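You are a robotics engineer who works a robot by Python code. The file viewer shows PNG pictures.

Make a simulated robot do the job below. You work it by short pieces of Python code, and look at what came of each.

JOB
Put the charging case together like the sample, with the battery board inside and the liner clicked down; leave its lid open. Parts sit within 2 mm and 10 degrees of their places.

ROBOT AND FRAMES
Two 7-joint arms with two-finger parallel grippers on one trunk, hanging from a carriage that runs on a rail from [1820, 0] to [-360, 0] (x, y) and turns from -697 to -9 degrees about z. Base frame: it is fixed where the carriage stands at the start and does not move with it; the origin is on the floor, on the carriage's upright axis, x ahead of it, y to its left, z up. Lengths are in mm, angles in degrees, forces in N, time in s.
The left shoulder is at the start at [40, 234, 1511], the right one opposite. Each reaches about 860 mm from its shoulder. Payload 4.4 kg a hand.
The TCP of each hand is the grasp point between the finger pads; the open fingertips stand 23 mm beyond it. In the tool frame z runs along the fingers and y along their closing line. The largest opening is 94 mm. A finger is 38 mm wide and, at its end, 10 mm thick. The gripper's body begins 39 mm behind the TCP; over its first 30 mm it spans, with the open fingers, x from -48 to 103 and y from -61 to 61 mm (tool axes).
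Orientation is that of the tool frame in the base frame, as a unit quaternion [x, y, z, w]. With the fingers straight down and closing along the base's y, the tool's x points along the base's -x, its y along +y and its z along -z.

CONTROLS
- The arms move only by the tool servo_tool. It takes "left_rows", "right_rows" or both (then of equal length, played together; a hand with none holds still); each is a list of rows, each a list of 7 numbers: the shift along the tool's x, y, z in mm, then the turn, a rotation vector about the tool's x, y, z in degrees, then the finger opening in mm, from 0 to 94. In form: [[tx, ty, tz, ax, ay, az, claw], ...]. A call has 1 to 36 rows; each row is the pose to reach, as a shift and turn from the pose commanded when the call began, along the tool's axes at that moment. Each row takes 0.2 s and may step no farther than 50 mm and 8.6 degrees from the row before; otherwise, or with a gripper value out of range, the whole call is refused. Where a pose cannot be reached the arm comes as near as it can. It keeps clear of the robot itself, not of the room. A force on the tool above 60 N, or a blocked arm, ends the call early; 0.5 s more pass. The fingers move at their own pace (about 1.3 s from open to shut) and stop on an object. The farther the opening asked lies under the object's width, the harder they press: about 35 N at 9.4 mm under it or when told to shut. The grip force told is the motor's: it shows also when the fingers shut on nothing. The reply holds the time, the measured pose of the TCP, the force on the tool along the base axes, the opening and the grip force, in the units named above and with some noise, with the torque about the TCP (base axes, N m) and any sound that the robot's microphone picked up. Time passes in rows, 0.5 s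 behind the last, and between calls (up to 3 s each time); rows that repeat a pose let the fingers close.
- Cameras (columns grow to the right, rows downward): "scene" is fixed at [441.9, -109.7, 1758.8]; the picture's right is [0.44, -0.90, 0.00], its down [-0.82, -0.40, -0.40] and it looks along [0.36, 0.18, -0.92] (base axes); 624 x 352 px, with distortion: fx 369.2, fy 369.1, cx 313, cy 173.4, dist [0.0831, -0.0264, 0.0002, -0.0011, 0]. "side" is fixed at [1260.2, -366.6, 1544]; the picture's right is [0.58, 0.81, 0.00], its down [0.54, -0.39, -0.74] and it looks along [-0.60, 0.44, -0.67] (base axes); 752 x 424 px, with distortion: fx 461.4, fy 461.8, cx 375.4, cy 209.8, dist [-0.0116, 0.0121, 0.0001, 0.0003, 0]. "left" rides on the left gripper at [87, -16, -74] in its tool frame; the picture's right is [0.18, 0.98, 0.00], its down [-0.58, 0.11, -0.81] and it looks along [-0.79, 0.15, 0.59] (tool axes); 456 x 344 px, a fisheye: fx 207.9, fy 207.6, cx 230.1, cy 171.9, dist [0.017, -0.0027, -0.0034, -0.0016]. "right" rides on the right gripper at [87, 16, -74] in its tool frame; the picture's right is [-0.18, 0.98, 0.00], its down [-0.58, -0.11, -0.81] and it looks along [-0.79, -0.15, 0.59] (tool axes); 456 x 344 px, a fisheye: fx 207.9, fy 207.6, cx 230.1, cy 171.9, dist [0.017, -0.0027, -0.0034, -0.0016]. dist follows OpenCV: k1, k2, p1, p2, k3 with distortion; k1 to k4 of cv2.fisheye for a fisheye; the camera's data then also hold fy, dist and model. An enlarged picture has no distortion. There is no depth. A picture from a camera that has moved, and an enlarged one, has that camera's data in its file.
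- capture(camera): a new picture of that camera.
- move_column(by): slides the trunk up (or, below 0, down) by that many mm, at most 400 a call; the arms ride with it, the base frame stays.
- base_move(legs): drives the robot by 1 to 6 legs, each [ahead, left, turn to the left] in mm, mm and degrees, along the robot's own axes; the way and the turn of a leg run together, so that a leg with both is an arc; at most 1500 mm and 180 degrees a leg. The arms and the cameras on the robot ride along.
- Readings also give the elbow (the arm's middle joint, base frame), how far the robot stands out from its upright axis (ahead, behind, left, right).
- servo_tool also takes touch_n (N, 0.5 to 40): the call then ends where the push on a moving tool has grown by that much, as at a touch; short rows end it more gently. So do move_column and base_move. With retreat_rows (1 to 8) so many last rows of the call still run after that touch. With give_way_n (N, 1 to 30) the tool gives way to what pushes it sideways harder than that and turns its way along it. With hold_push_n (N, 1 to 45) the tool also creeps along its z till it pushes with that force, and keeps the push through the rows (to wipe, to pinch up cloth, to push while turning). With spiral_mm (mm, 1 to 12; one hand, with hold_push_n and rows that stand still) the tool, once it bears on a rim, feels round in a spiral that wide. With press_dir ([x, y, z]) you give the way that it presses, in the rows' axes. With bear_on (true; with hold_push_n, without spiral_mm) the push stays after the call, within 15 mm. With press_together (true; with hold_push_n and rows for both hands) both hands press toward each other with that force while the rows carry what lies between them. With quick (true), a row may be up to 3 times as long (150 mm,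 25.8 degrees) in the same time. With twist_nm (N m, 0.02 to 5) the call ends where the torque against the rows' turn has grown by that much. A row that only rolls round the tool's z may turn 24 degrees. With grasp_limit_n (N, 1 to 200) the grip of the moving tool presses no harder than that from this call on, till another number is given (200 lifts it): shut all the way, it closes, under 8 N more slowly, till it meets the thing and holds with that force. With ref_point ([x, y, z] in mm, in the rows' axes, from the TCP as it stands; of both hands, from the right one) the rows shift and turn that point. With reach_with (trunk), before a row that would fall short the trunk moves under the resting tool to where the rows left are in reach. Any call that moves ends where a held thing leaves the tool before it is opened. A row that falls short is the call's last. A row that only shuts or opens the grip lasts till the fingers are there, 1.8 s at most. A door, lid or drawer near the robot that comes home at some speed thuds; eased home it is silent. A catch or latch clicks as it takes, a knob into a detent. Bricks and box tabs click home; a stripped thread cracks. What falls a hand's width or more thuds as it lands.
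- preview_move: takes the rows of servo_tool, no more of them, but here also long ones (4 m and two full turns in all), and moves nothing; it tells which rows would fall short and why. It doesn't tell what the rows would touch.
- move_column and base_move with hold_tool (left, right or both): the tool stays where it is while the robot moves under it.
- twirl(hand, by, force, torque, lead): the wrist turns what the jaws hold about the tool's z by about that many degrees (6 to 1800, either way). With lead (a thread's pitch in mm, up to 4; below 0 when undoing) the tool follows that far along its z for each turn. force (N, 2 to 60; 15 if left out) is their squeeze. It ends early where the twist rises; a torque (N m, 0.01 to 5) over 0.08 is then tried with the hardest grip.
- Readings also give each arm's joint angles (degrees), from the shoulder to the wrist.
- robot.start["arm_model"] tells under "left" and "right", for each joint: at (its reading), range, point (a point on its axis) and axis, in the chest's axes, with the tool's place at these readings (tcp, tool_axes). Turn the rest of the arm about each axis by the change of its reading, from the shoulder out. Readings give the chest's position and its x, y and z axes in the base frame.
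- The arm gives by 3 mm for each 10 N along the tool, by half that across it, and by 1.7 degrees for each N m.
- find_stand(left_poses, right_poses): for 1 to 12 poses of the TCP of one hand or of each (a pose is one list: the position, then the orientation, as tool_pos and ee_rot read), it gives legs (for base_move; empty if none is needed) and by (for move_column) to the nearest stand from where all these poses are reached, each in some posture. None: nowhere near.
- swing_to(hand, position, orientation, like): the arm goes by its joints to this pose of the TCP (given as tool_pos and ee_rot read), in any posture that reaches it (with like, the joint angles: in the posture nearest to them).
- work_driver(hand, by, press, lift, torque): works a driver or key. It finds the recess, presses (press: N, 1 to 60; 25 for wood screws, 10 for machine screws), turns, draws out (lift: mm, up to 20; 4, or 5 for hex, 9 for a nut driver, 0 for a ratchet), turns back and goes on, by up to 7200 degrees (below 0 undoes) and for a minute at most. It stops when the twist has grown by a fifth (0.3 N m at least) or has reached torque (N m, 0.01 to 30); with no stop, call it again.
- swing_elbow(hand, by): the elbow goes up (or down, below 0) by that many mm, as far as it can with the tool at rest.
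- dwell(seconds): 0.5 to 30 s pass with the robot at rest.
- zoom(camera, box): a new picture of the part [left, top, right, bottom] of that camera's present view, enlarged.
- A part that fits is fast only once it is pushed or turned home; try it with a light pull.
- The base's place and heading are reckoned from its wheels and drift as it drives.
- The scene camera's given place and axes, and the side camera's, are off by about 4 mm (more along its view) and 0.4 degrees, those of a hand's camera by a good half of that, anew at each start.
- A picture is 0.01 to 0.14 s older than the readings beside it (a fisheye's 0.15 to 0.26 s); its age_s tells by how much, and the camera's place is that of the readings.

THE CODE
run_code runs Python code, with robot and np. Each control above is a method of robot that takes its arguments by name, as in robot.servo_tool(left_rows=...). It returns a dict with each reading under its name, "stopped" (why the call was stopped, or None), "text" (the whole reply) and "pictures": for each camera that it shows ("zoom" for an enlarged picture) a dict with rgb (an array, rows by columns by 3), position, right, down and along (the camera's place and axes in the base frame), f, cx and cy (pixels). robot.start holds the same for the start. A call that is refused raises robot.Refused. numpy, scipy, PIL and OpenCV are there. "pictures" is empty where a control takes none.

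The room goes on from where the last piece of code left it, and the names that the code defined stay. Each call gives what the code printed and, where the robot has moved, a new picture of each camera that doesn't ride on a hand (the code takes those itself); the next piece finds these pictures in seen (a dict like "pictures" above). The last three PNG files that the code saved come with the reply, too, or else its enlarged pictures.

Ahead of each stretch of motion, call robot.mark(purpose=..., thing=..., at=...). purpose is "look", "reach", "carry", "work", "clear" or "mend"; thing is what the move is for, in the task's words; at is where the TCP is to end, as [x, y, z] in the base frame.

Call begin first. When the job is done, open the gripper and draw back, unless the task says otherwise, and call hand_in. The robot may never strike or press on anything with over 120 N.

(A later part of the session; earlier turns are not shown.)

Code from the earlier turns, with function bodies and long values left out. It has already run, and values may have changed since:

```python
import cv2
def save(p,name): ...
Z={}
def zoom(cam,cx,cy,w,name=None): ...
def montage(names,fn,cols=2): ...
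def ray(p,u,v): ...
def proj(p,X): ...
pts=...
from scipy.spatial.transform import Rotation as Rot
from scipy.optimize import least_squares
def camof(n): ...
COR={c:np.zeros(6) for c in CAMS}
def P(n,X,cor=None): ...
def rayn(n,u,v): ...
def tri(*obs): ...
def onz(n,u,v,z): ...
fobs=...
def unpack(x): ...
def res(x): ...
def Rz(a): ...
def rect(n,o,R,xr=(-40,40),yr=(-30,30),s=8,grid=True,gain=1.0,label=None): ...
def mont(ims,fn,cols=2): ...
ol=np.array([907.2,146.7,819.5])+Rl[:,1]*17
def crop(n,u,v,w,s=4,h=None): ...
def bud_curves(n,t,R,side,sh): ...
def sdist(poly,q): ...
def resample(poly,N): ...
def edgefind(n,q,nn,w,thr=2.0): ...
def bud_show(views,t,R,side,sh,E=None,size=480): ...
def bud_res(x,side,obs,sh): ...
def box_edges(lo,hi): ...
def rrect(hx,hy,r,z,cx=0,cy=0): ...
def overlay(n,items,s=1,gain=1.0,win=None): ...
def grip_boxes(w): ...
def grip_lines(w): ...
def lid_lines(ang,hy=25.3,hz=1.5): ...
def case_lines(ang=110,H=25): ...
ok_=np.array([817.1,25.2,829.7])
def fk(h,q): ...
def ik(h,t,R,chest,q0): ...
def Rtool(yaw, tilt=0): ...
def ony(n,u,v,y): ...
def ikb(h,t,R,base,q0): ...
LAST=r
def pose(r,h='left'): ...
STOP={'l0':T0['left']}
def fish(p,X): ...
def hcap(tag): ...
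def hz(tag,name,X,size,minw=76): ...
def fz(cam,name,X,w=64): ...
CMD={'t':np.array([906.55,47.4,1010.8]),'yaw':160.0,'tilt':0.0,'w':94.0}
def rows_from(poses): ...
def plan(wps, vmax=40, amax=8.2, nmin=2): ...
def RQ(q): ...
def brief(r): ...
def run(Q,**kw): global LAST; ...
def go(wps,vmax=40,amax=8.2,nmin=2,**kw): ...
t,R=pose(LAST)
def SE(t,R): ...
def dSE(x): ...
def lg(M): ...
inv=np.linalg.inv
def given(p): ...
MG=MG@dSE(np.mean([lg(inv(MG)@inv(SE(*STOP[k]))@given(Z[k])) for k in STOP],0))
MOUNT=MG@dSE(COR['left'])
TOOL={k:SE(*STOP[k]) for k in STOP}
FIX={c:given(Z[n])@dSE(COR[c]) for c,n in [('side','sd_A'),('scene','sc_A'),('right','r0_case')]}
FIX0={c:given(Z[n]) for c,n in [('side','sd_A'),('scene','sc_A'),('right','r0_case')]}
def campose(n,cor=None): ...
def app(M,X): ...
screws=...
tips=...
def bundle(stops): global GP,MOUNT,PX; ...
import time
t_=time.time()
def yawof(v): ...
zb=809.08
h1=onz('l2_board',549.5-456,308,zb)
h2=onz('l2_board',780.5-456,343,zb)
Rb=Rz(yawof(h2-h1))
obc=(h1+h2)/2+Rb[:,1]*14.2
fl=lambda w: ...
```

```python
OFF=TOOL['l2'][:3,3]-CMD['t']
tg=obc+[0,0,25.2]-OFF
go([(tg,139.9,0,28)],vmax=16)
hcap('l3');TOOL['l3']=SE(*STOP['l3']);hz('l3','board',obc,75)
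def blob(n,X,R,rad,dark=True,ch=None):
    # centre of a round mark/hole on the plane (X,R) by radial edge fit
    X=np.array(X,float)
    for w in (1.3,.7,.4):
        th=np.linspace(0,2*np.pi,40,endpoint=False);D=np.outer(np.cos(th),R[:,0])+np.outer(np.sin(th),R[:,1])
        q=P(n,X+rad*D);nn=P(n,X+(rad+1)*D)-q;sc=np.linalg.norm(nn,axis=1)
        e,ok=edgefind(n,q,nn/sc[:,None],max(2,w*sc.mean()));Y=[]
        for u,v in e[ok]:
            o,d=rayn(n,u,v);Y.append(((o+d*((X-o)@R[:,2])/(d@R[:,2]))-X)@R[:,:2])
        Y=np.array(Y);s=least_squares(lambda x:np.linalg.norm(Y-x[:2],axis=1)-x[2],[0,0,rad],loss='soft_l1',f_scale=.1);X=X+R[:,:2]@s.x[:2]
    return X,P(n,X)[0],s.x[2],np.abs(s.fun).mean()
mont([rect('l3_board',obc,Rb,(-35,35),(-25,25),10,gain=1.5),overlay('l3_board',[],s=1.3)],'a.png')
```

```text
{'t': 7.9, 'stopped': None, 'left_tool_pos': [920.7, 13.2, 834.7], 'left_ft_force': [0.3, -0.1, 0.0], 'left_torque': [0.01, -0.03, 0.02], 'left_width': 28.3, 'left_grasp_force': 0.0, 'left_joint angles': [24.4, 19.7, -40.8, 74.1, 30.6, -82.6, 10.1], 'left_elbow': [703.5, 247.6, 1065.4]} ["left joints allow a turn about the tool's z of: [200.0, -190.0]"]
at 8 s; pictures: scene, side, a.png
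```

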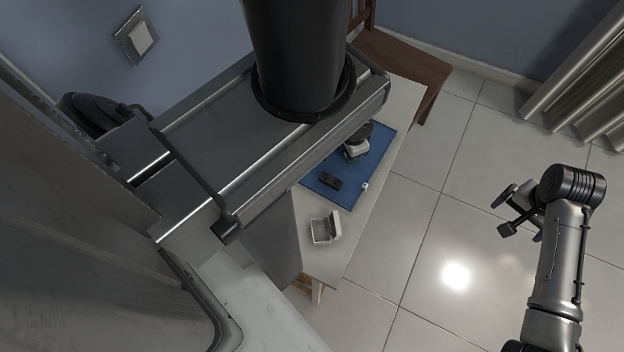

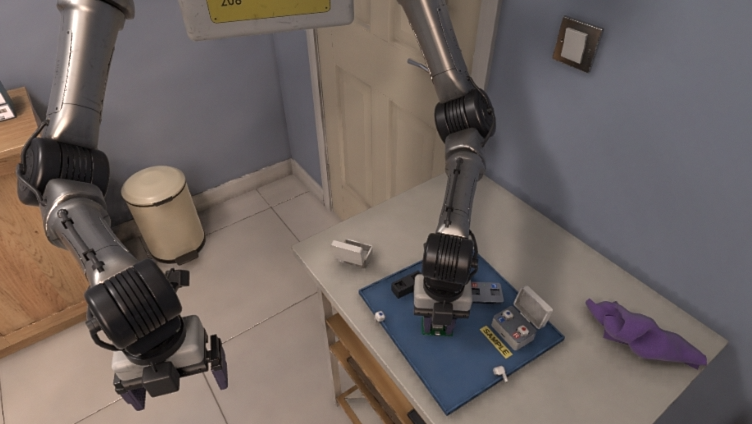

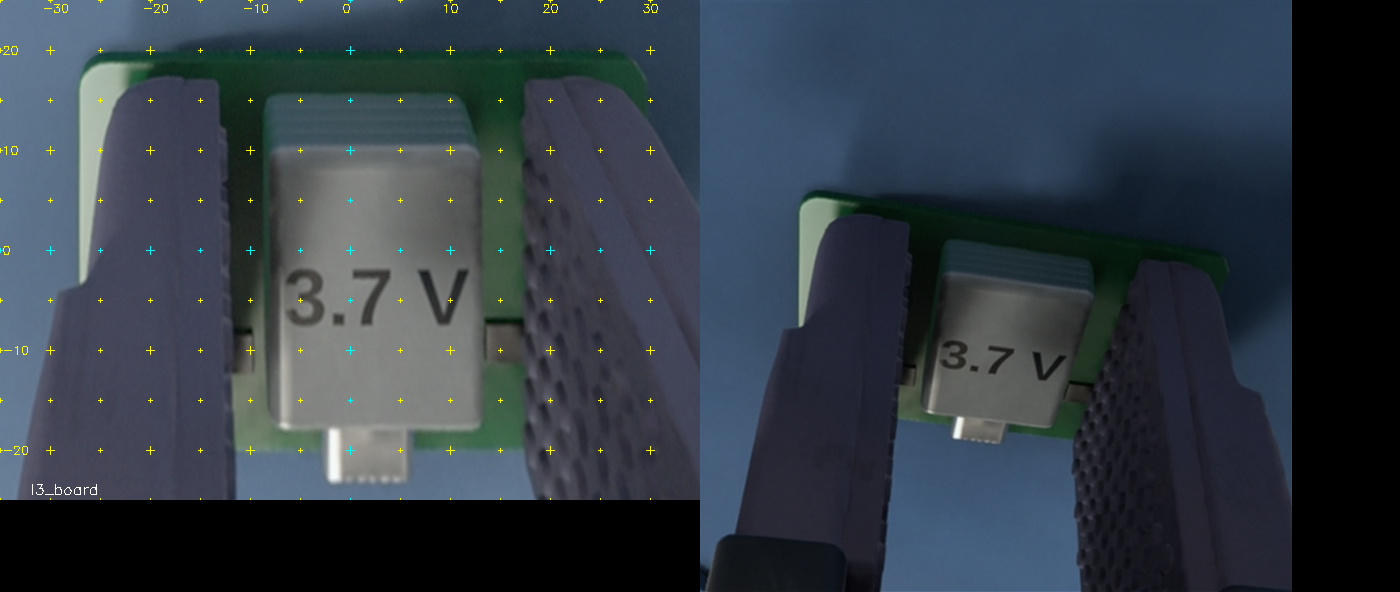

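```python
def hold(w,n=1,**kw):
    return run(np.array([[*CMD['t'],CMD['yaw'],CMD['tilt'],w,CMD.get('roll',0)]]*n),**kw)
hold(0,1,grasp_limit_n=20)
hcap('l4');TOOL['l4']=SE(*STOP['l4']);hz('l4','board',obc,75)
oc=np.array([678.4,-11.1,823.2]);Rc=Rz(213.9)
if 15<LAST['left_width']<21.5:
    robot.mark(purpose='carry',thing='battery board',at=[678.4,-11.1,827])
    t0=CMD['t'].copy()
    go([(t0+[0,0,22],139.9,0,0),(t0+[-50,-3,68],100,0,0),([700,-10,922],-35,0,0),([678.4,-11.1,920],-56.1,0,0)],vmax=22,amax=8.4)
    hcap('l5');TOOL['l5']=SE(*STOP['l5']);hz('l5','board',app(TOOL['l5'],[0,0,25]),75);hz('l5','case',oc,85);hz('l5','lid',oc+Rc@[0,40,48],80)
    montage(['l4_board','l5','l5_board','l5_case','l5_lid'],'a.png',3)
```

```text
{'t': 9.6, 'stopped': None, 'left_tool_pos': [920.6, 13.1, 834.8], 'left_ft_force': [0.6, -0.5, 0.7], 'left_torque': [-0.01, -0.01, 0.0], 'left_width': 19.0, 'left_grasp_force': 20.3, 'left_joint angles': [24.4, 19.7, -40.8, 74.2, 30.6, -82.6, 10.1], 'left_elbow': [703.5, 247.6, 1065.4]} ["left joints allow a turn about the tool's z of: [200.0, -190.0]"]
{'t': 15.3, 'stopped': None, 'left_tool_pos': [679.3, -11.6, 919.1], 'left_ft_force': [-0.5, -0.4, -0.1], 'left_torque': [0.01, -0.02, 0.0], 'left_width': 19.0, 'left_grasp_force': 20.7, 'left_joint angles': [43.0, 32.7, -95.5, 119.5, 40.0, -84.3, -124.6], 'left_elbow': [775.4, 295.6, 1137.6]} ["left joints allow a turn about the tool's z of: [80.0, -290.0]"]
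at 15 s; pictures: scene, side, a.png
```

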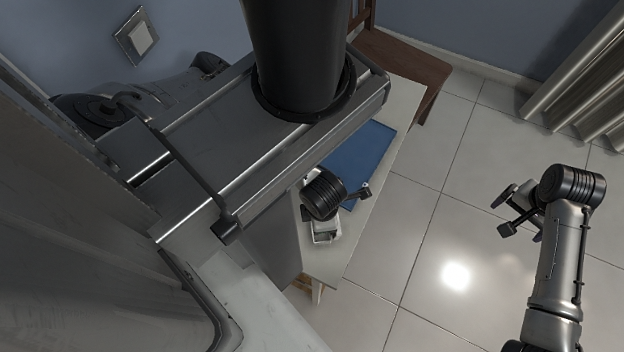

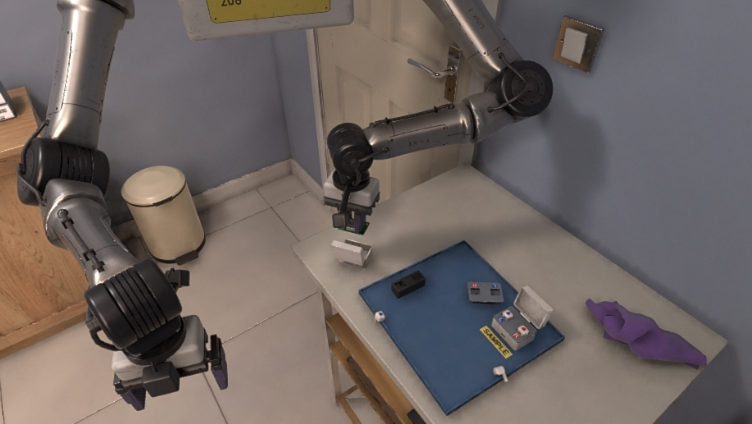

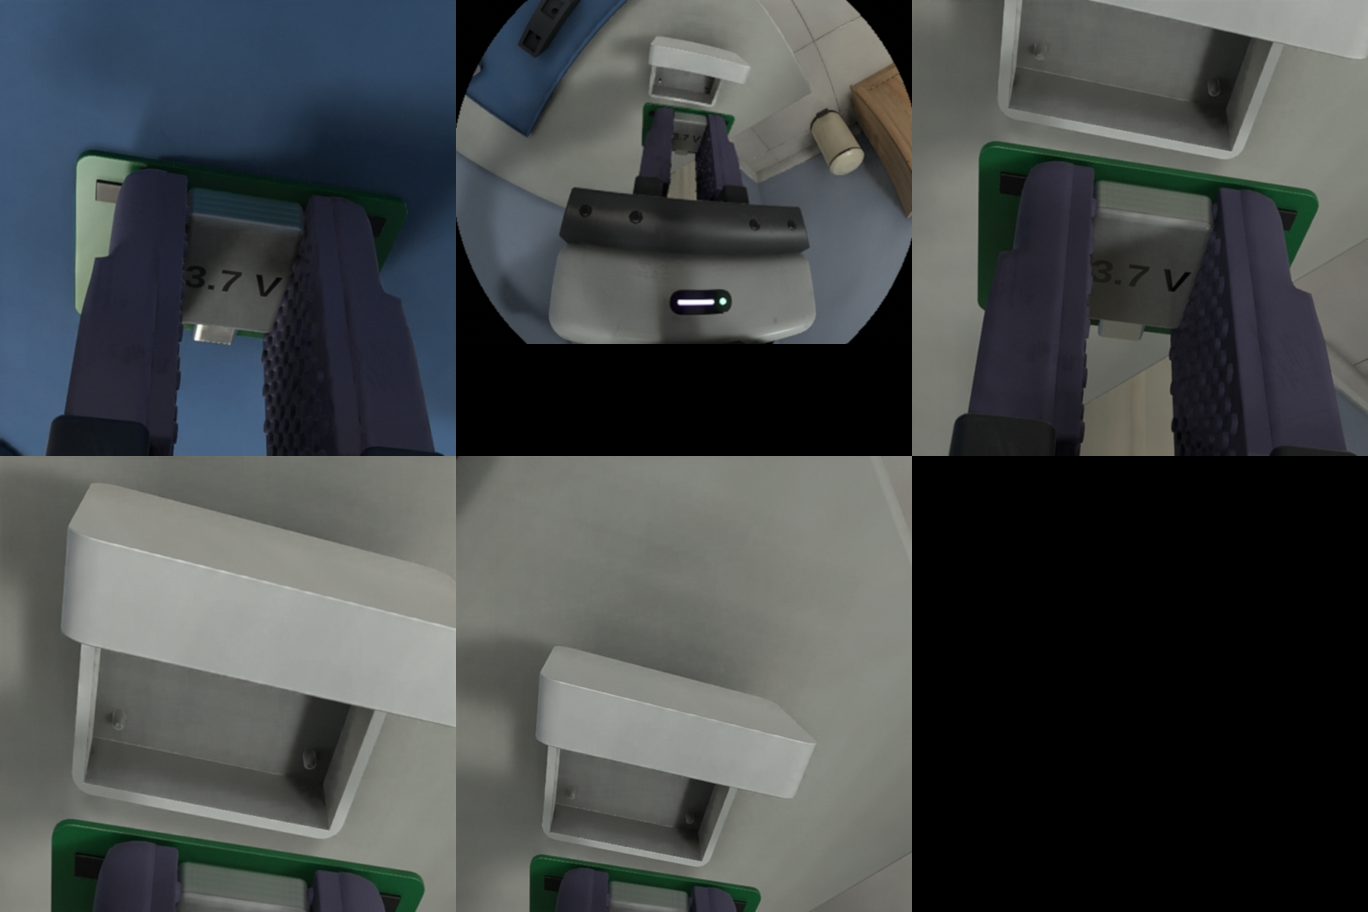

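```python
def seg(a,b,n=14):
    a=np.array(a,float);b=np.array(b,float);s=np.linspace(0,1,n)[:,None];return np.c_[a+(b-a)*s,np.tile((b-a)/np.linalg.norm(b-a),(n,1))]
def rsegs(hx,hy,m,z,cx=0,cy=0,n=14):
    return np.concatenate([seg([cx-hx+m,cy+s*hy,z],[cx+hx-m,cy+s*hy,z],n) for s in(-1,1)]+[seg([cx+s*hx,cy-hy+m,z],[cx+s*hx,cy+hy-m,z],n) for s in(-1,1)])
def circ(cx,cy,z,r,n=16):
    t=np.linspace(0,2*np.pi,n,endpoint=False);return np.c_[cx+r*np.cos(t),cy+r*np.sin(t),0*t+z,-np.sin(t),np.cos(t),0*t]
def xf(M,S): return np.c_[app(M,S[:,:3]),S[:,3:]@M[:3,:3].T]
def hidden(o,X,boxes):
    h=np.zeros(len(X),bool)
    for M,lo,hi in boxes:
        Mi=inv(M);a=app(Mi,X);d=app(Mi,o)-a;d[np.abs(d)<1e-9]=1e-9
        t1=(np.array(lo)-a)/d;t2=(np.array(hi)-a)/d;tn=np.minimum(t1,t2).max(1);tf=np.maximum(t1,t2).min(1);h|=(tn<tf)&(tf>0)&(tn<1)
    return h
def lidM(c): return SE([0,c[6],c[7]],Rot.from_euler('x',-c[5],degrees=True).as_matrix())@SE([0,-c[3],0],np.eye(3))
CS=np.array([30,21,32.8,23.8,22.5,100,26.3,1.5+1.3,13.5]) # ix,iy,ox,oy,depth,lid angle,lid y,z,thickness
def case_S(c,inner=True,lid=True):
    L=[rsegs(c[0],c[1],1.5,0),rsegs(c[2],c[3],6,0),rsegs(c[0],c[1],2,-c[4],n=8)] if inner else []
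    if lid: L+=[xf(lidM(c),np.r_[rsegs(c[2],c[3],6,0),rsegs(c[2],c[3],6,c[8])])]
    return np.concatenate(L)
def case_B(M,c):
    e=.3;B=[(M@lidM(c),[-c[2]+e,-c[3]+e,e],[c[2]-e,c[3]-e,c[8]-e])]
    for s in(-1,1):
        x=sorted([s*(c[0]+e),s*(c[2]-e)]);y=sorted([s*(c[1]+e),s*(c[3]-e)])
        B+=[(M,[x[0],-c[3]+2,-25],[x[1],c[3]-2,-e]),(M,[-c[2]+2,y[0],-25],[c[2]-2,y[1],-e])]
    return B
def grip_B(M,w): return [(M,np.array(lo)-1.3,np.array(hi)+1.3) for lo,hi in grip_boxes(w+1.5)]
def match(n,S,boxes,w,thr=1.5):
    o=campose(n)[0];q=P(n,S[:,:3]);d=P(n,S[:,:3]+.1*S[:,3:])-q;nn=np.stack([d[:,1],-d[:,0]],1);nn/=np.linalg.norm(nn,axis=1)[:,None]
    e,ok=edgefind(n,q,nn,w,thr);ok&=~hidden(o,S[:,:3],boxes);return e,nn,ok
def efit(x0,model,prior=None,ws=(10,5,3,2.5),show=None,gain=1.3,verbose=True):
    # model(x) -> list of (picture, samples in world, occluders); may set TOOL
    x=np.array(x0,float)
    for w in ws:
        ms=[match(n,S,B,w) for n,S,B in model(x)]
        def res(x):
            r=[((P(n,S[ok,:3])-e[ok])*nn[ok]).sum(1)/.7 for (n,S,B),(e,nn,ok) in zip(model(x),ms) if ok.any()]
            return np.concatenate(r+([prior(x)] if prior else []))
        s=least_squares(res,x,loss='soft_l1',max_nfev=15,diff_step=None);x=s.x
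    mm=model(x)
    if verbose:
        print('fit',[(n,int(ok.sum()),round(float(np.median(np.abs(((P(n,S[ok,:3])-e[ok])*nn[ok]).sum(1)))),2)) for (n,S,B),(e,nn,ok) in zip(mm,ms) if ok.any()])
        print(' x',x,'\n sd',np.sqrt(np.diag(np.linalg.pinv(s.jac.T@s.jac))))
    if show is not None:
        for (n,S,B),(e,nn,ok) in zip(mm,ms):
            sc=1.5 if n[0]=='l' else 1;im=overlay(n,[],s=sc,gain=gain)
            for a,b in zip(P(n,S[ok,:3]),e[ok]):
                cv2.circle(im,tuple((b*sc*16).astype(int)),20,(255,0,0),-1,cv2.LINE_AA,4);cv2.circle(im,tuple((a*sc*16).astype(int)),16,(0,255,0),-1,cv2.LINE_AA,4)
            show.append(im)
    return x
def M4(x): return SE(x[:3],Rz(x[3]))
def toolprior(tag):
    # mean of commanded orientation and readings
    A=SE(*STOP[tag]);B=given(Z[tag])@inv(MG);C=SE(*CMDS[tag])
    return C@dSE((lg(inv(C)@A)+lg(inv(C)@B))*np.array([.4,.4,.4,.25,.25,.25]))
CMDS={'l5':(CMD['t'].copy(),CMD['R'].copy()),'l4':(tg.copy(),Rtool(139.9)),'l3':(tg.copy(),Rtool(139.9))}
for k in CMDS: print(k,lg(inv(SE(*CMDS[k]))@SE(*STOP[k])),lg(inv(SE(*CMDS[k]))@given(Z[k])@inv(MG)))
def hcap(tag):
    Z[tag]=robot.capture(camera='left')['pictures']['left'];STOP[tag]=pose(LAST);CMDS[tag]=(CMD['t'].copy(),CMD['R'].copy());TOOL[tag]=toolprior(tag)
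T5=toolprior('l5')
def model(x):
    TOOL['l5']=T5@dSE(x[4:10]);M=M4(x[:4]);c=x[10:];S=xf(M,case_S(c));B=case_B(M,c)
    return [(n,S,B) for n in ['l5_case','l5_lid','sc_case','sd_case']]
ims=[]
x=efit(np.r_[oc,213.9,np.zeros(6),CS],model,lambda x:np.r_[x[4:10]/[.6,.6,.6,.05,.05,.05],(x[10:]-CS)/2],ws=(7,5,3,2.5),show=ims)
mont(ims,'a.png')
CASE=M4(x[:4]);CS=x[10:]
```

```text
l5 [ 0.92 -0.47  0.9  -0.1   0.05 -0.15] [ 3.57 -0.56 -0.7  -0.08  0.15 -0.08]
l4 [-0.75  1.14 -0.51  0.18 -0.19  0.03] [-0.54  0.86 -0.04  0.41 -0.1   0.17]
l3 [-0.76  1.28 -0.41  0.18 -0.19  0.03] [-0.54  1.17  0.07  0.4  -0.08  0.16]
fit [('l5_case', 141, 0.21), ('l5_lid', 154, 0.22), ('sc_case', 210, 0.44), ('sd_case', 146, 0.34)]
 x [678.27 -10.87 823.45 213.94  -0.42  -1.02  -0.38  -0.     0.06  -2.08  30.07  20.82  32.94  23.71  19.79  99.73  26.31   3.74  12.92] 
 sd [0.03 0.03 0.06 0.04 0.06 0.06 0.14 0.03 0.04 0.05 0.03 0.04 0.02 0.04 0.11 0.05 0.05 0.08 0.03]
at 15 s; pictures: a.png
```

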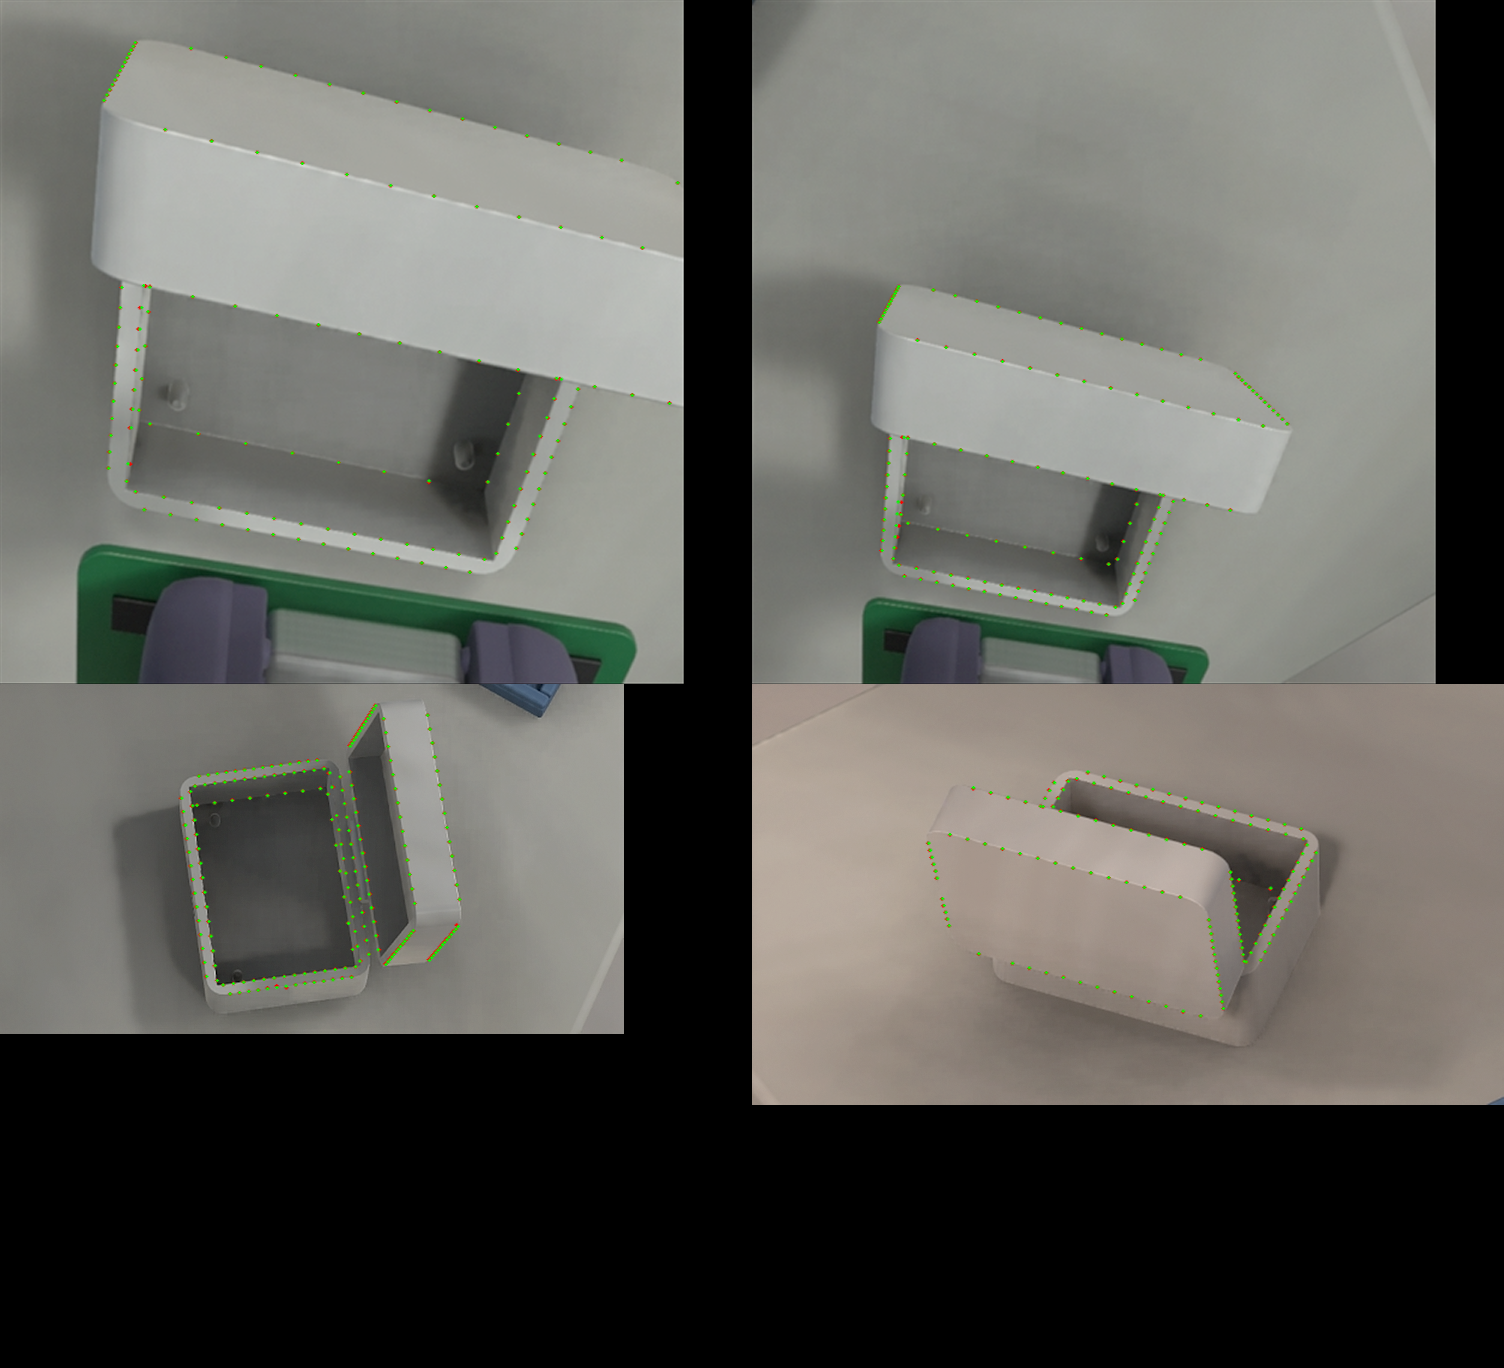

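```python
for n in ['l2_board','l2_fin']:
    print(n,Z[n]['age_s'],Z[n]['position'],[blob(n,h,Rb,2.0)[0] for h in (h1,h2)])
print(Z['l5']['position'],Z['l5']['age_s'],Z['l5_case']['age_s'])
hcap('l6');hz('l6','board',app(TOOL['l6'],[0,0,25]),75);hz('l6','case',oc+[0,0,-10],75);hz('l6','lid',oc+Rc@[0,40,48],80)
print(Z['l6']['position'],Z['l6']['age_s'],Z['l6_case']['age_s'])
T6=toolprior('l6')
def model(x):
    TOOL['l6']=T6@dSE(x[4:10]);M=M4(x[:4]);c=x[10:];S=xf(M,case_S(c));B=case_B(M,c)
    return [(n,S,B) for n in ['l6_case','l6_lid','sc_case','sd_case']]
ims=[]
x=efit(np.r_[CASE[:3,3],213.9,np.zeros(6),CS],model,lambda x:np.r_[x[4:10]/[.6,.6,.6,.05,.05,.05],(x[10:]-CS)/2],ws=(7,5,3,2.5),show=ims)
mont(ims[:2],'a.png')
CASE=M4(x[:4]);CS=x[10:]
print(lg(inv(SE(*CMDS['l6']))@TOOL['l6']))
```

```text
l2_board 0.202 [844.1  54.3 953.6] [array([915.33, -15.88, 809.08]), array([946.19,  20.86, 809.08])]
l2_fin 0.202 [844.1  54.3 953.6] [array([915.3 , -15.86, 809.08]), array([946.14,  20.83, 809.08])]
[742.9 -75.3 994.6] 0.191 0.191
[742.9 -75.3 994.6] 0.191 0.191
fit [('l6_case', 138, 0.22), ('l6_lid', 153, 0.24), ('sc_case', 210, 0.48), ('sd_case', 147, 0.29)]
 x [678.28 -10.88 823.46 213.93  -0.42  -1.03  -0.35  -0.01   0.05  -2.09  30.08  20.81  32.94  23.71  19.85  99.74  26.29   3.74  12.91] 
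 sd [0.03 0.03 0.06 0.04 0.06 0.06 0.13 0.03 0.04 0.05 0.03 0.04 0.02 0.04 0.1  0.05 0.05 0.08 0.03]
[ 1.37 -1.44 -0.27 -0.05  0.1  -2.15]
at 15 s; pictures: a.png
```

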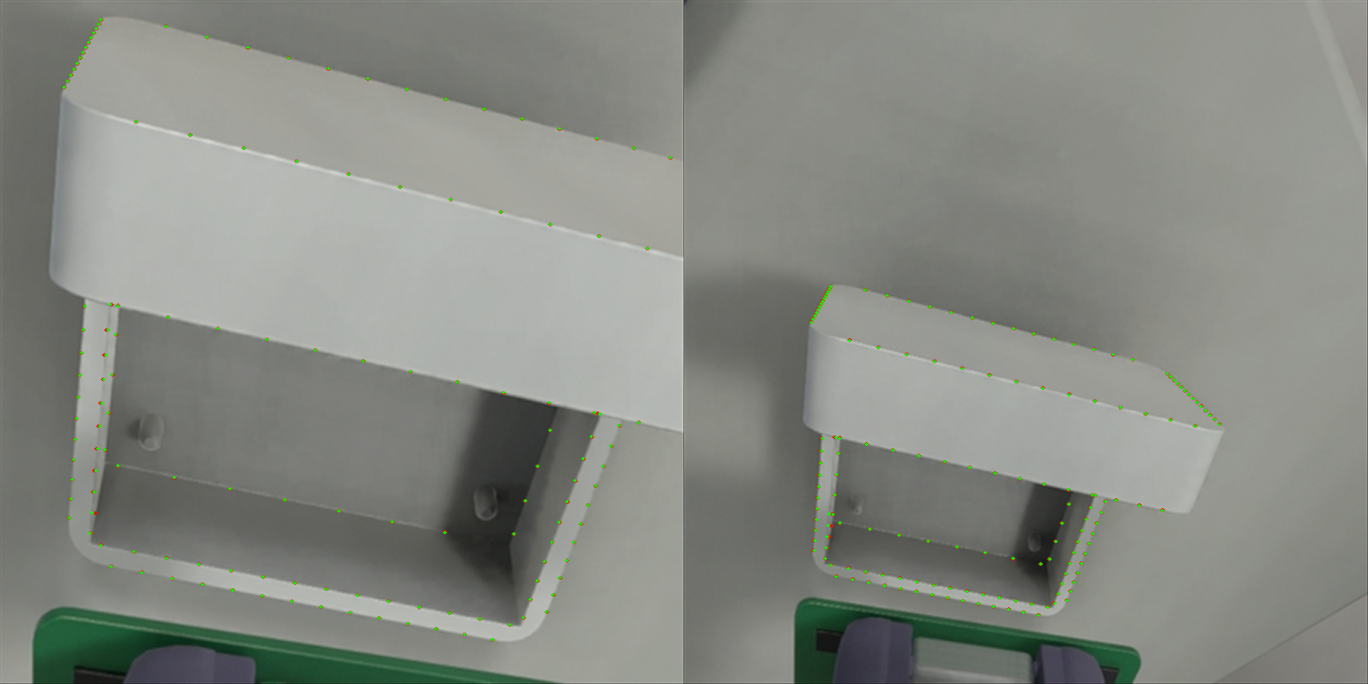

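```python
def rest(s=.5):
    global LAST
    LAST=robot.dwell(seconds=s);print('rest',LAST['t'],LAST['left_tool_pos'],LAST['left_ft_force'],LAST['left_torque'],LAST['left_width'])
rest()
hcap('l6');hz('l6','board',app(TOOL['l6'],[0,0,25]),75);hz('l6','case',oc+[0,0,-10],75);hz('l6','lid',oc+Rc@[0,40,48],80)
k='l6';print(k,lg(inv(SE(*CMDS[k]))@SE(*STOP[k])),lg(inv(SE(*CMDS[k]))@given(Z[k])@inv(MG)))
T6=toolprior('l6')
ims=[]
x=efit(np.r_[CASE[:3,3],213.9,np.zeros(6),CS],model,lambda x:np.r_[x[4:10]/[.6,.6,.6,.05,.05,.05],(x[10:]-CS)/2],ws=(7,5,3,2.5),show=ims)
CASE=M4(x[:4]);CS=x[10:]
print(lg(inv(SE(*CMDS['l6']))@TOOL['l6']))
t,R=pose(LAST);fz('side','sd_g6',t+[0,0,5],100);fz('scene','sc_g6',t,70)
mont(ims[:2]+[overlay(n,[(fl(20.5),TOOL['l6'][:3,3],TOOL['l6'][:3,:3],(0,255,0))],gain=1.6) for n in['sd_g6','sc_g6']],'a.png')
```

```text
rest 15.8 [678.7, -11.5, 918.7] [-0.3, -0.1, -0.1] [0.0, 0.02, 0.0] 19.0
l6 [ 0.5  -0.03  1.3  -0.1   0.05 -0.31] [ 2.99  1.03  0.47 -0.06  0.13 -0.12]
fit [('l6_case', 140, 0.23), ('l6_lid', 157, 0.24), ('sc_case', 210, 0.47), ('sd_case', 146, 0.47)]
 x [678.27 -10.88 823.45 213.98  -0.59   0.36  -0.2   -0.01   0.09   0.03  30.08  20.81  32.93  23.7   19.78  99.77  26.29   3.76  12.9 ] 
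 sd [0.03 0.03 0.06 0.04 0.06 0.06 0.13 0.03 0.04 0.04 0.03 0.04 0.02 0.04 0.11 0.06 0.05 0.08 0.03]
[ 0.81  0.76  0.51 -0.05  0.14 -0.07]
at 16 s; pictures: scene, side, a.png
```

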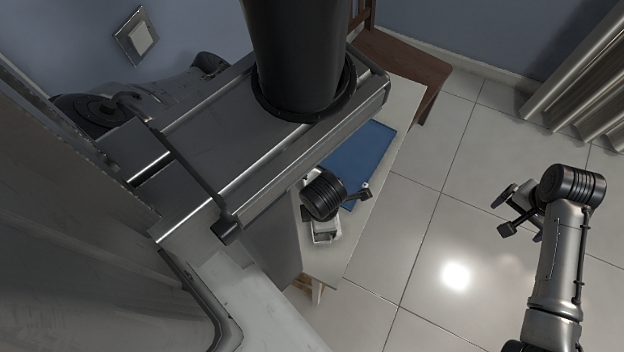

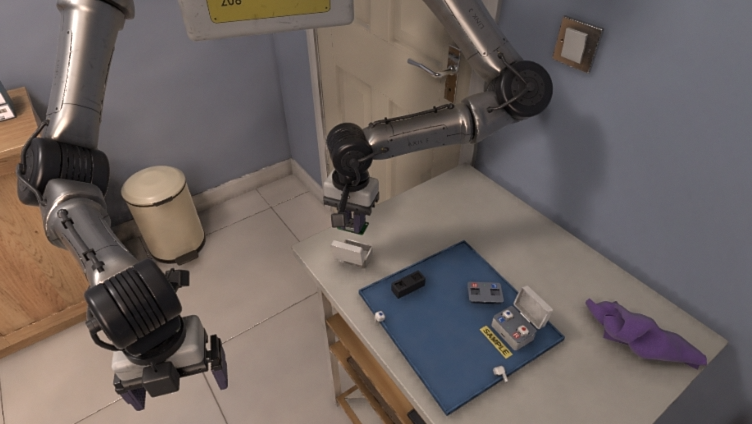

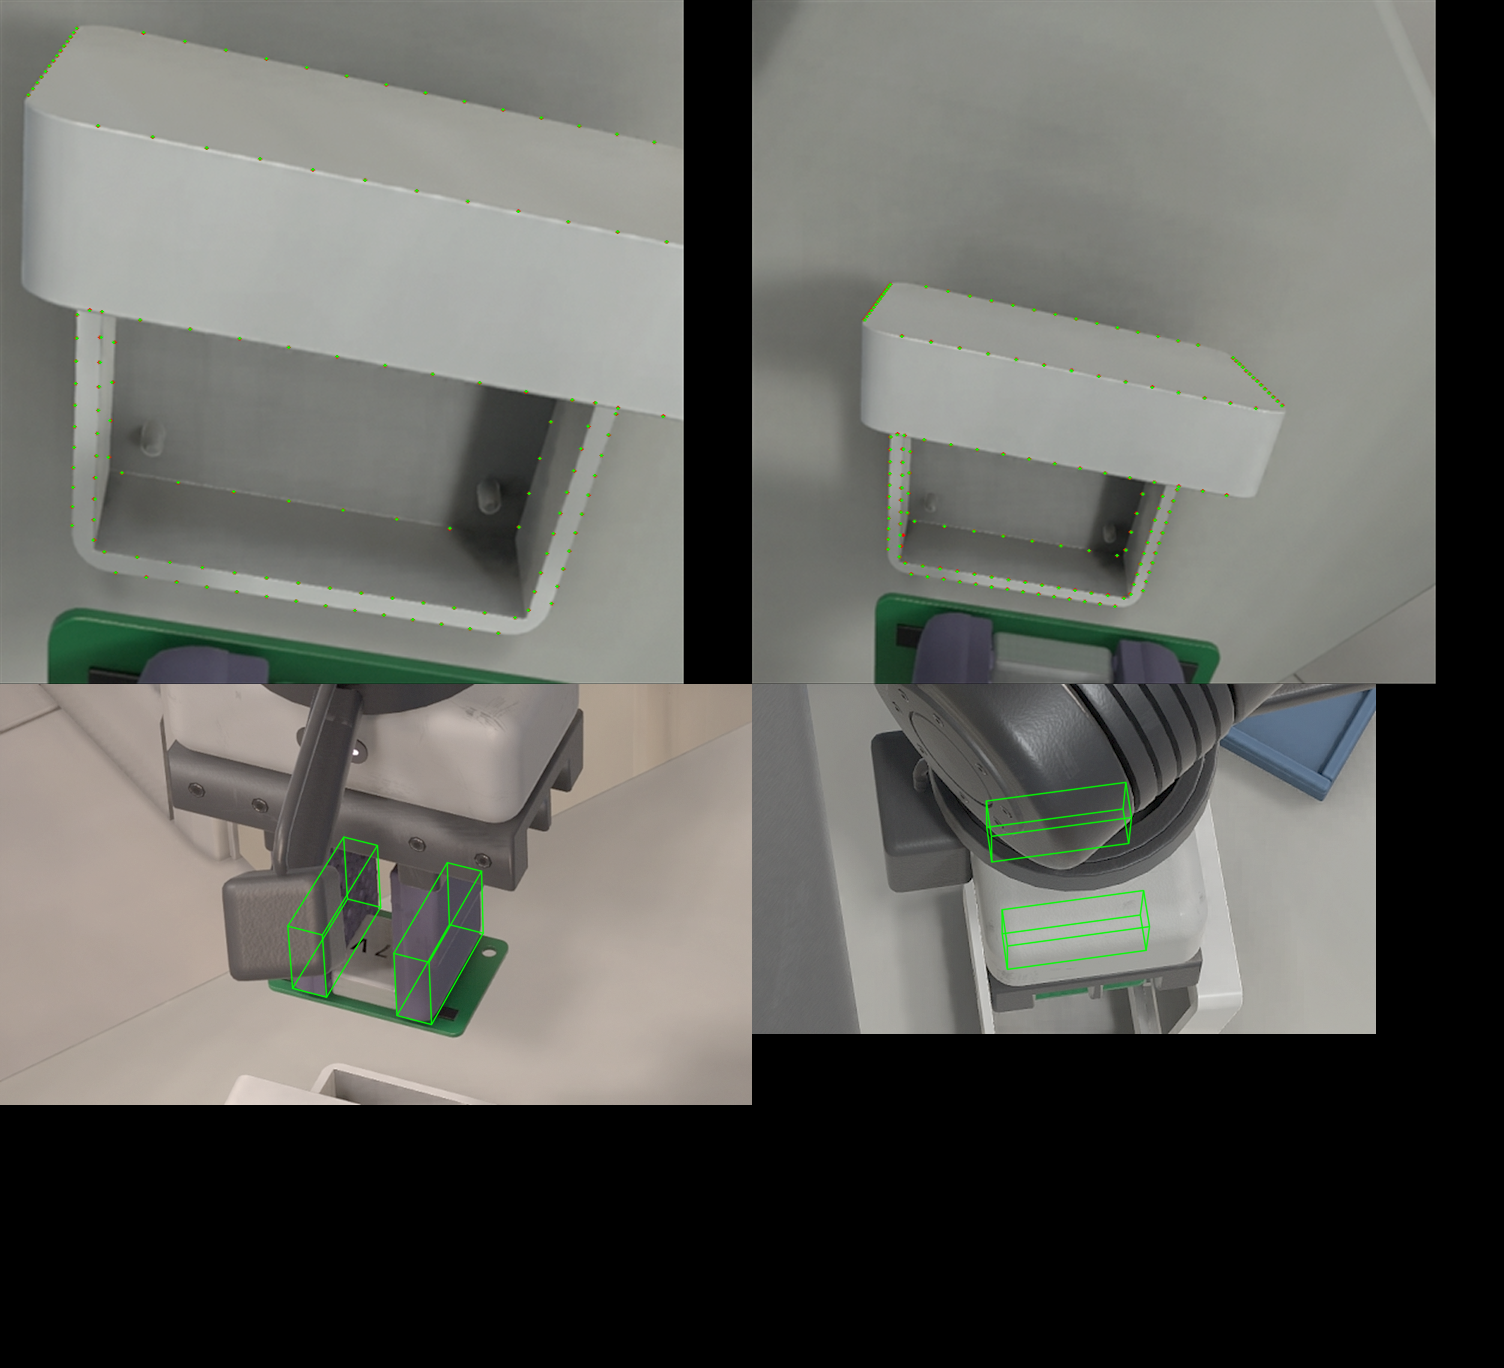

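```python
hz('l6','mA',PX['mA'],50);hz('l6','blk',ok_,80);hz('l6','T2',PX['T2'],50)
mont([overlay(n,[([np.array([PX[k],PX[k]+[0,0,3]]) for k in ['mA','blk1','blk2','T2']],np.zeros(3),np.eye(3),(0,255,0))],gain=2) for n in ['l6_mA','l6_blk','l6_T2']],'a.png',3)
BD=np.array([28.4,19.35,24,-14.2,2.0,1.6])
CHIPS=[(-22,12.5),(22,13.5),(-14,-9.5),(15,-8.5)]
def board_S(b,bottom=True):
    L=[rsegs(b[0],b[1],4,0,n=20),circ(b[2],b[3],0,b[4]),circ(-b[2],b[3],0,b[4])]+[rsegs(3,2,.7,1,cx,cy,n=4) for cx,cy in CHIPS]
    if bottom: L.append(rsegs(b[0],b[1],4,-b[5],n=20))
    return np.concatenate(L)
def board_B(M,b): return [(M,[-b[0]+.2,-b[1]+.2,-b[5]+.2],[b[0]-.2,b[1]-.2,-.2]),(M,[-10.5,-10,0],[10.5,17.5,9]),(M,[-5,-20,0],[5,-11,4])]
ims=[]
def model(x):
    TOOL['l2']=SE(*STOP['l2'])@dSE(x[4:10]);M=M4(x[:4]);b=x[10:];S=xf(M,board_S(b));B=board_B(M,b)
    return [('l2_board',S,B+grip_B(TOOL['l2'],34)),('sc_board',S,B),('sd_board',S,B)]
x=efit(np.r_[obc,49.9,np.zeros(6),BD],model,lambda x:np.r_[x[4:10]/[3,3,5,.1,.1,1],(x[10:]-BD)/.5],ws=(5,3,2),show=ims,gain=1.8);BD=x[10:];BOARD0=M4(x[:4])
H0=SE([0,0,25.2],Rtool(139.9).T@Rz(49.9))
def model(x):
    M=TOOL['l6']@H0@dSE(x);M2=TOOL['l4']@H0@dSE(x);return [('l6_board',xf(M,board_S(BD)),board_B(M,BD)+grip_B(TOOL['l6'],19)),('l4_board',xf(M2,board_S(BD)),board_B(M2,BD)+grip_B(TOOL['l4'],19))]
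x=efit(np.zeros(6),model,lambda x:x/[2,2,1,.3,.3,2],ws=(5,3,2),show=ims,gain=1.8);HB=H0@dSE(x);print(HB)
mont(ims,'b.png')
```

```text
fit [('l2_board', 189, 0.15), ('sc_board', 208, 0.43), ('sd_board', 200, 0.3)]
 x [919.77  11.83 808.57  50.05   0.74   0.39  -0.9    0.06  -0.14   0.12  28.67  19.59  24.   -14.2    2.     0.05] 
 sd [0.01 0.02 0.04 0.04 0.14 0.14 0.1  0.11 0.12 0.08 0.01 0.02 0.5  0.5  0.5  0.04]
fit [('l6_board', 64, 0.24), ('l4_board', 64, 0.26)]
 x [ 0.26 -0.6  -0.44 -0.06 -0.29  0.28] 
 sd [0.02 0.07 0.1  0.29 0.26 0.19]
[[ 0.    1.    0.   -0.6 ]
 [ 1.   -0.   -0.01  0.26]
 [-0.01  0.   -1.   25.64]
 [ 0.    0.    0.    1.  ]]
at 16 s; pictures: a.png
```

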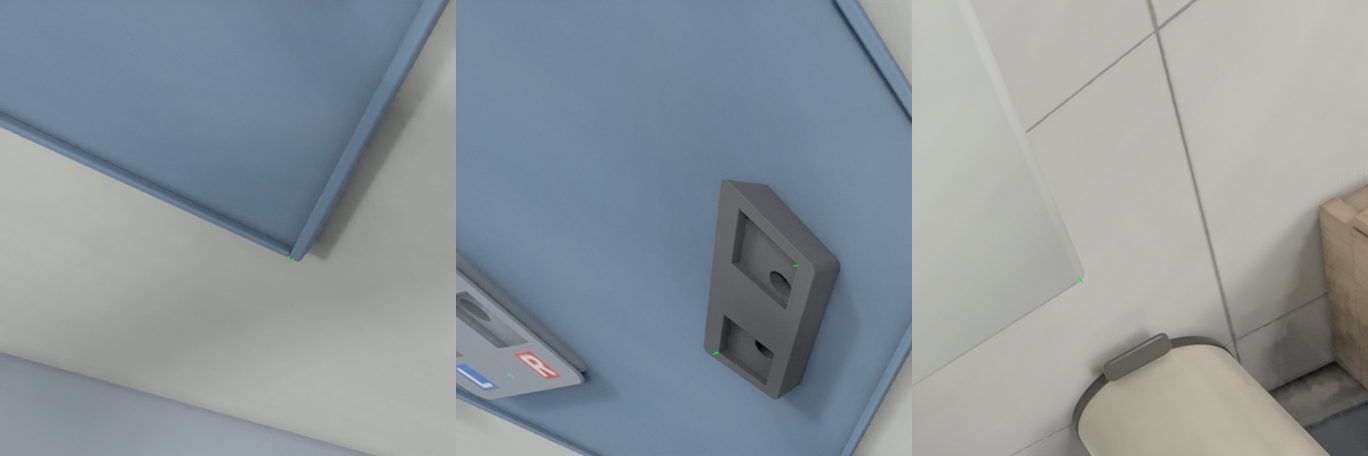

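```python
BD=np.array([28.45,19.35,24,-14.25,2.0,1.6])
def board_S(b,bottom=False):
    L=[rsegs(b[0],b[1],4,0,n=20),circ(b[2],b[3],0,b[4]),circ(-b[2],b[3],0,b[4])]+[rsegs(3,2,.7,1,cx,cy,n=4) for cx,cy in CHIPS]
    return np.concatenate(L)
fz('side','sd_b6',app(TOOL['l6'],[0,0,25]),64)
HB=H0@dSE([.26,-.3,0,0,0,.1])
def rectM(n,M,dz=0,xr=(-35,35),yr=(-25,25),s=10,gain=1.8,lines=[]):
    im=rect(n,app(M,[0,0,dz]),M[:3,:3],xr,yr,s,gain=gain,grid=not lines)
    for L in lines:
        L=np.array(L);uv=np.c_[(L[:,0]-xr[0])*s,(yr[1]-L[:,1])*s]
        for a in resample(uv,int(np.linalg.norm(np.diff(uv,axis=0),axis=1).sum()/12)+4)[0]: cv2.circle(im,tuple((a*16).astype(int)),14,(255,0,0),-1,cv2.LINE_AA,4)
    return im
BL=[rrect(28.45,19.35,3,0),circ(24,-14.25,0,2)[:,:3],circ(-24,-14.25,0,2)[:,:3],rrect(9.8,13,1,0,0,3.8)]
PL=[circ(24,-14.25,0,1.5)[:,:3],circ(-24,-14.25,0,1.5)[:,:3]]
mont([rectM('l6_board',TOOL['l6']@HB,lines=BL),rectM('l4_board',TOOL['l4']@HB,lines=BL),rectM('sd_b6',TOOL['l6']@HB,lines=BL),rectM('sd_board',SE(obc,Rb),lines=BL)],'a.png')
mont([rectM(n,CASE,dz,yr=(-25,-5),lines=PL,gain=1.5 if n[0]=='l' else 2.2) for dz in (-20,-17,-15,-13) for n in ['l6_case','sc_case']],'b.png')
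```

```text
at 16 s; pictures: a.png, b.png
```

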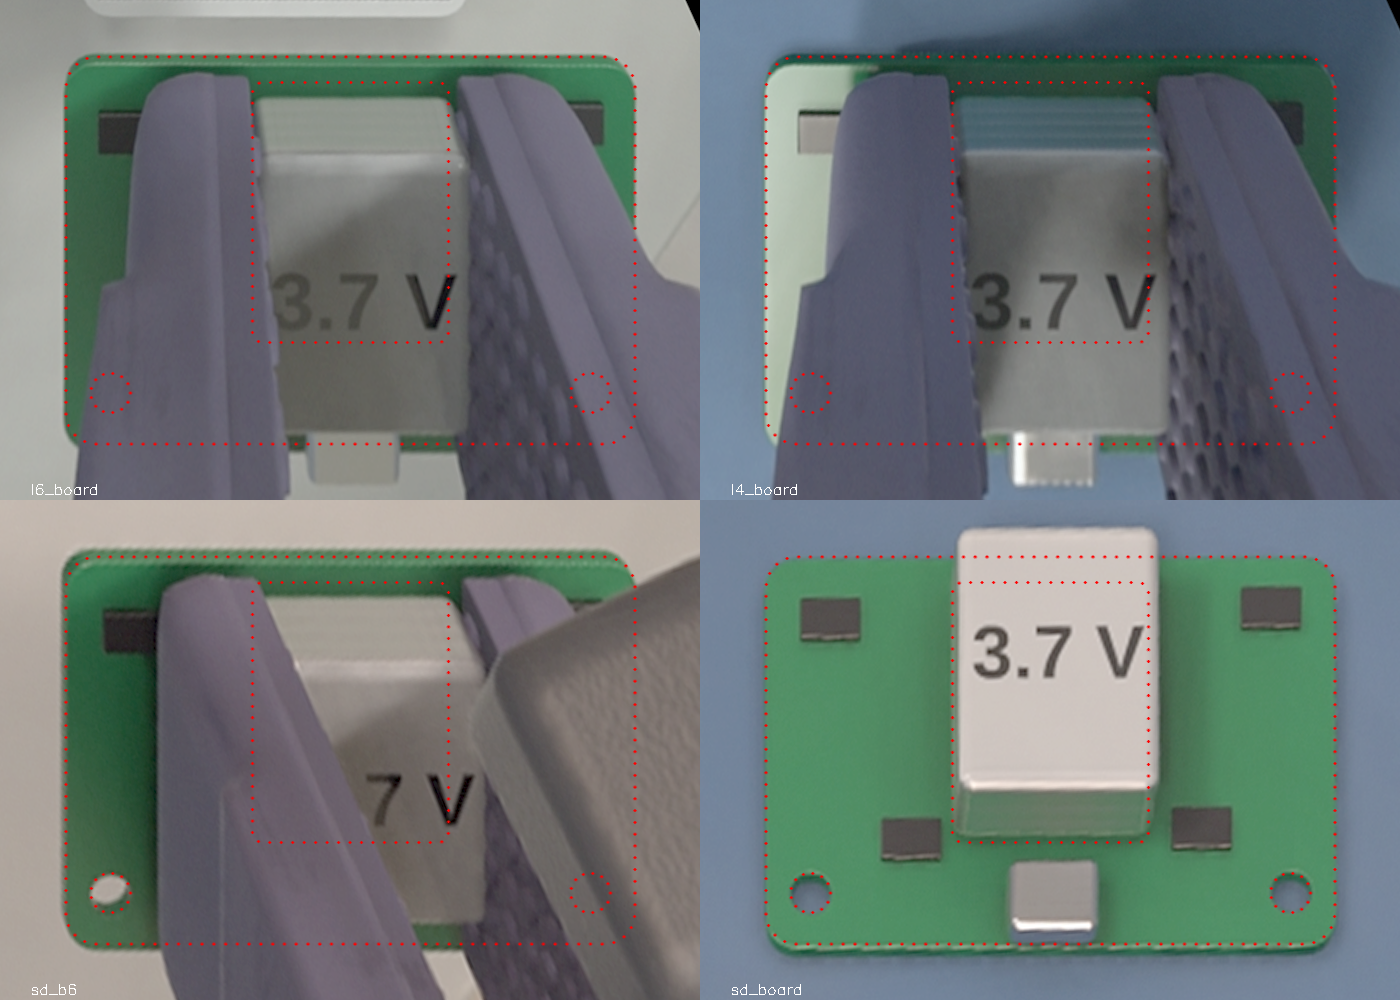

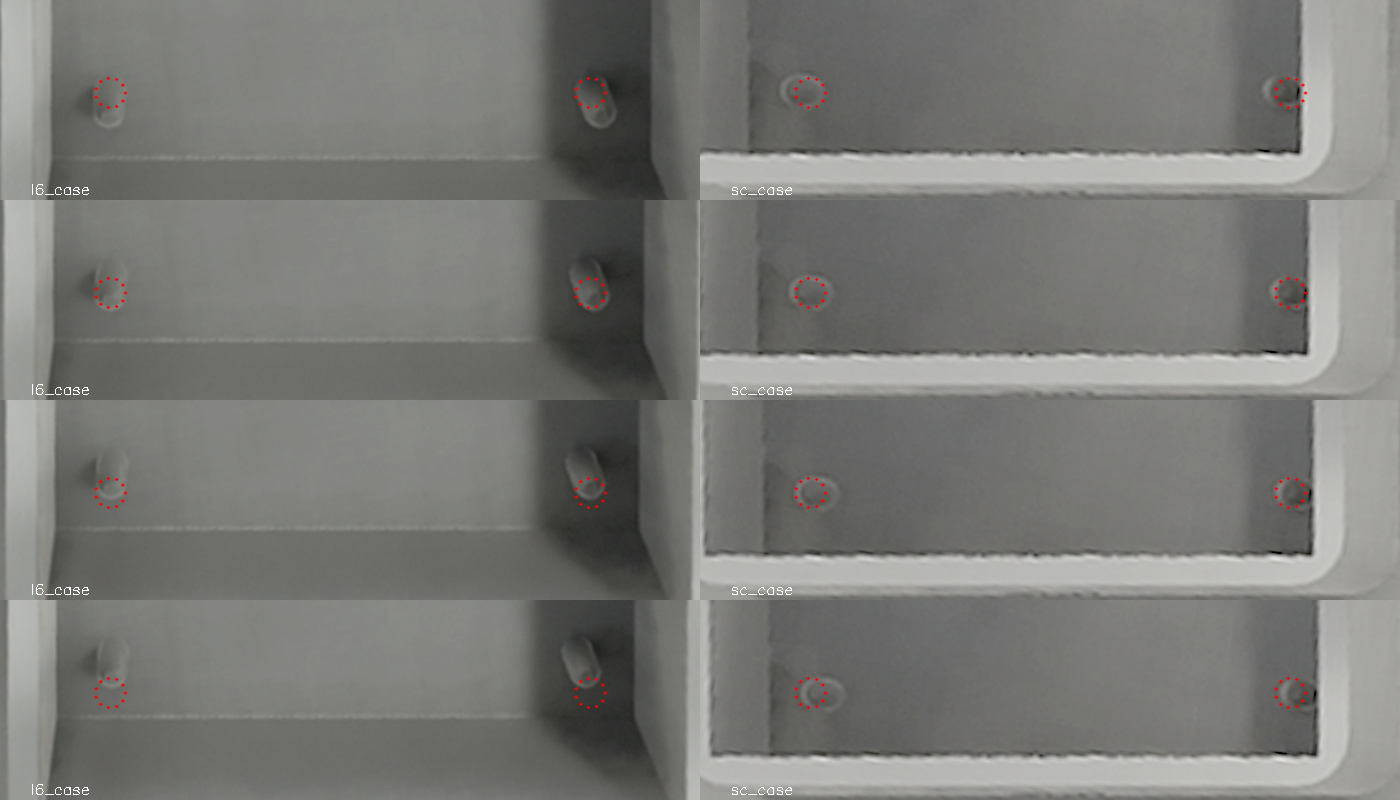

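```python
HB=H0@dSE([.26,-.85,0.1,0,0,.1])
def aim(tag,H,Mgoal):
    # command that brings the held thing (H in tool) to Mgoal; only position and yaw are corrected
    cur=TOOL[tag]@H;dy=(yawof(Mgoal[:3,0])-yawof(cur[:3,0])+180)%360-180
    t=Mgoal[:3,3]-Rz(dy)@TOOL[tag][:3,:3]@H[:3,3]
    return CMD['t']+t-TOOL[tag][:3,3],CMD['yaw']+dy
def up(z): return SE([0,0,z],np.eye(3))
t,y=aim('l6',HB,CASE@up(5));print(t,y)
go([(t,y,0,0)],vmax=18);rest()
hcap('l7');hz('l7','board',app(TOOL['l7'],[0,0,25]),80);hz('l7','lid',app(CASE,[0,40,48]),85)
def locate(tag,names,SB,sig=(1,1,1,.08,.08,.3),ws=(14,7,3,2.5),show=None,gain=1.3):
    Tp=toolprior(tag)
    def model(x):
        TOOL[tag]=Tp@dSE(x);S,B=SB();return [(tag+'_'+n,S,B) for n in names]
    efit(np.zeros(6),model,lambda x:np.tile(x/np.array(sig),4),ws=ws,show=show,gain=gain)
    print('actual-cmd',TOOL[tag][:3,3]-CMDS[tag][0],lg(inv(SE(*CMDS[tag]))@TOOL[tag])[3:])
ims=[]
locate('l7',['board','lid'],lambda:(xf(CASE,case_S(CS)),case_B(CASE,CS)+grip_B(TOOL['l7'],19)+[(TOOL['l7']@HB,[-30,-21,-2],[30,21,1])]),show=ims)
mont(ims,'a.png');print(lg(inv(CASE)@TOOL['l7']@HB))
```

```text
[679.12 -10.29 854.06] -56.19565740289463
{'t': 17.4, 'stopped': None, 'left_tool_pos': [679.2, -10.1, 852.9], 'left_ft_force': [0.6, -0.7, -0.3], 'left_torque': [-0.02, -0.02, 0.0], 'left_width': 19.0, 'left_grasp_force': 20.7, 'left_joint angles': [39.3, 30.7, -98.0, 109.1, 36.1, -76.3, -127.4], 'left_elbow': [762.4, 290.6, 1115.6]} ["left joints allow a turn about the tool's z of: [80.0, -290.0]"]
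rest 17.9 [679.4, -10.2, 852.9] [0.2, 0.2, 0.1] [-0.01, 0.0, 0.0] 19.0
fit [('l7_board', 50, 0.03), ('l7_lid', 68, 0.24)]
 x [-0.56  0.33  0.19 -0.01  0.02  0.04] 
 sd [0.06 0.04 0.09 0.04 0.03 0.06]
actual-cmd [-0.43 -0.73 -0.66] [-0.04  0.02  0.03]
[-0.   -0.5   4.85  0.02 -0.04 -0.1 ]
at 18 s; pictures: scene, side, a.png
```

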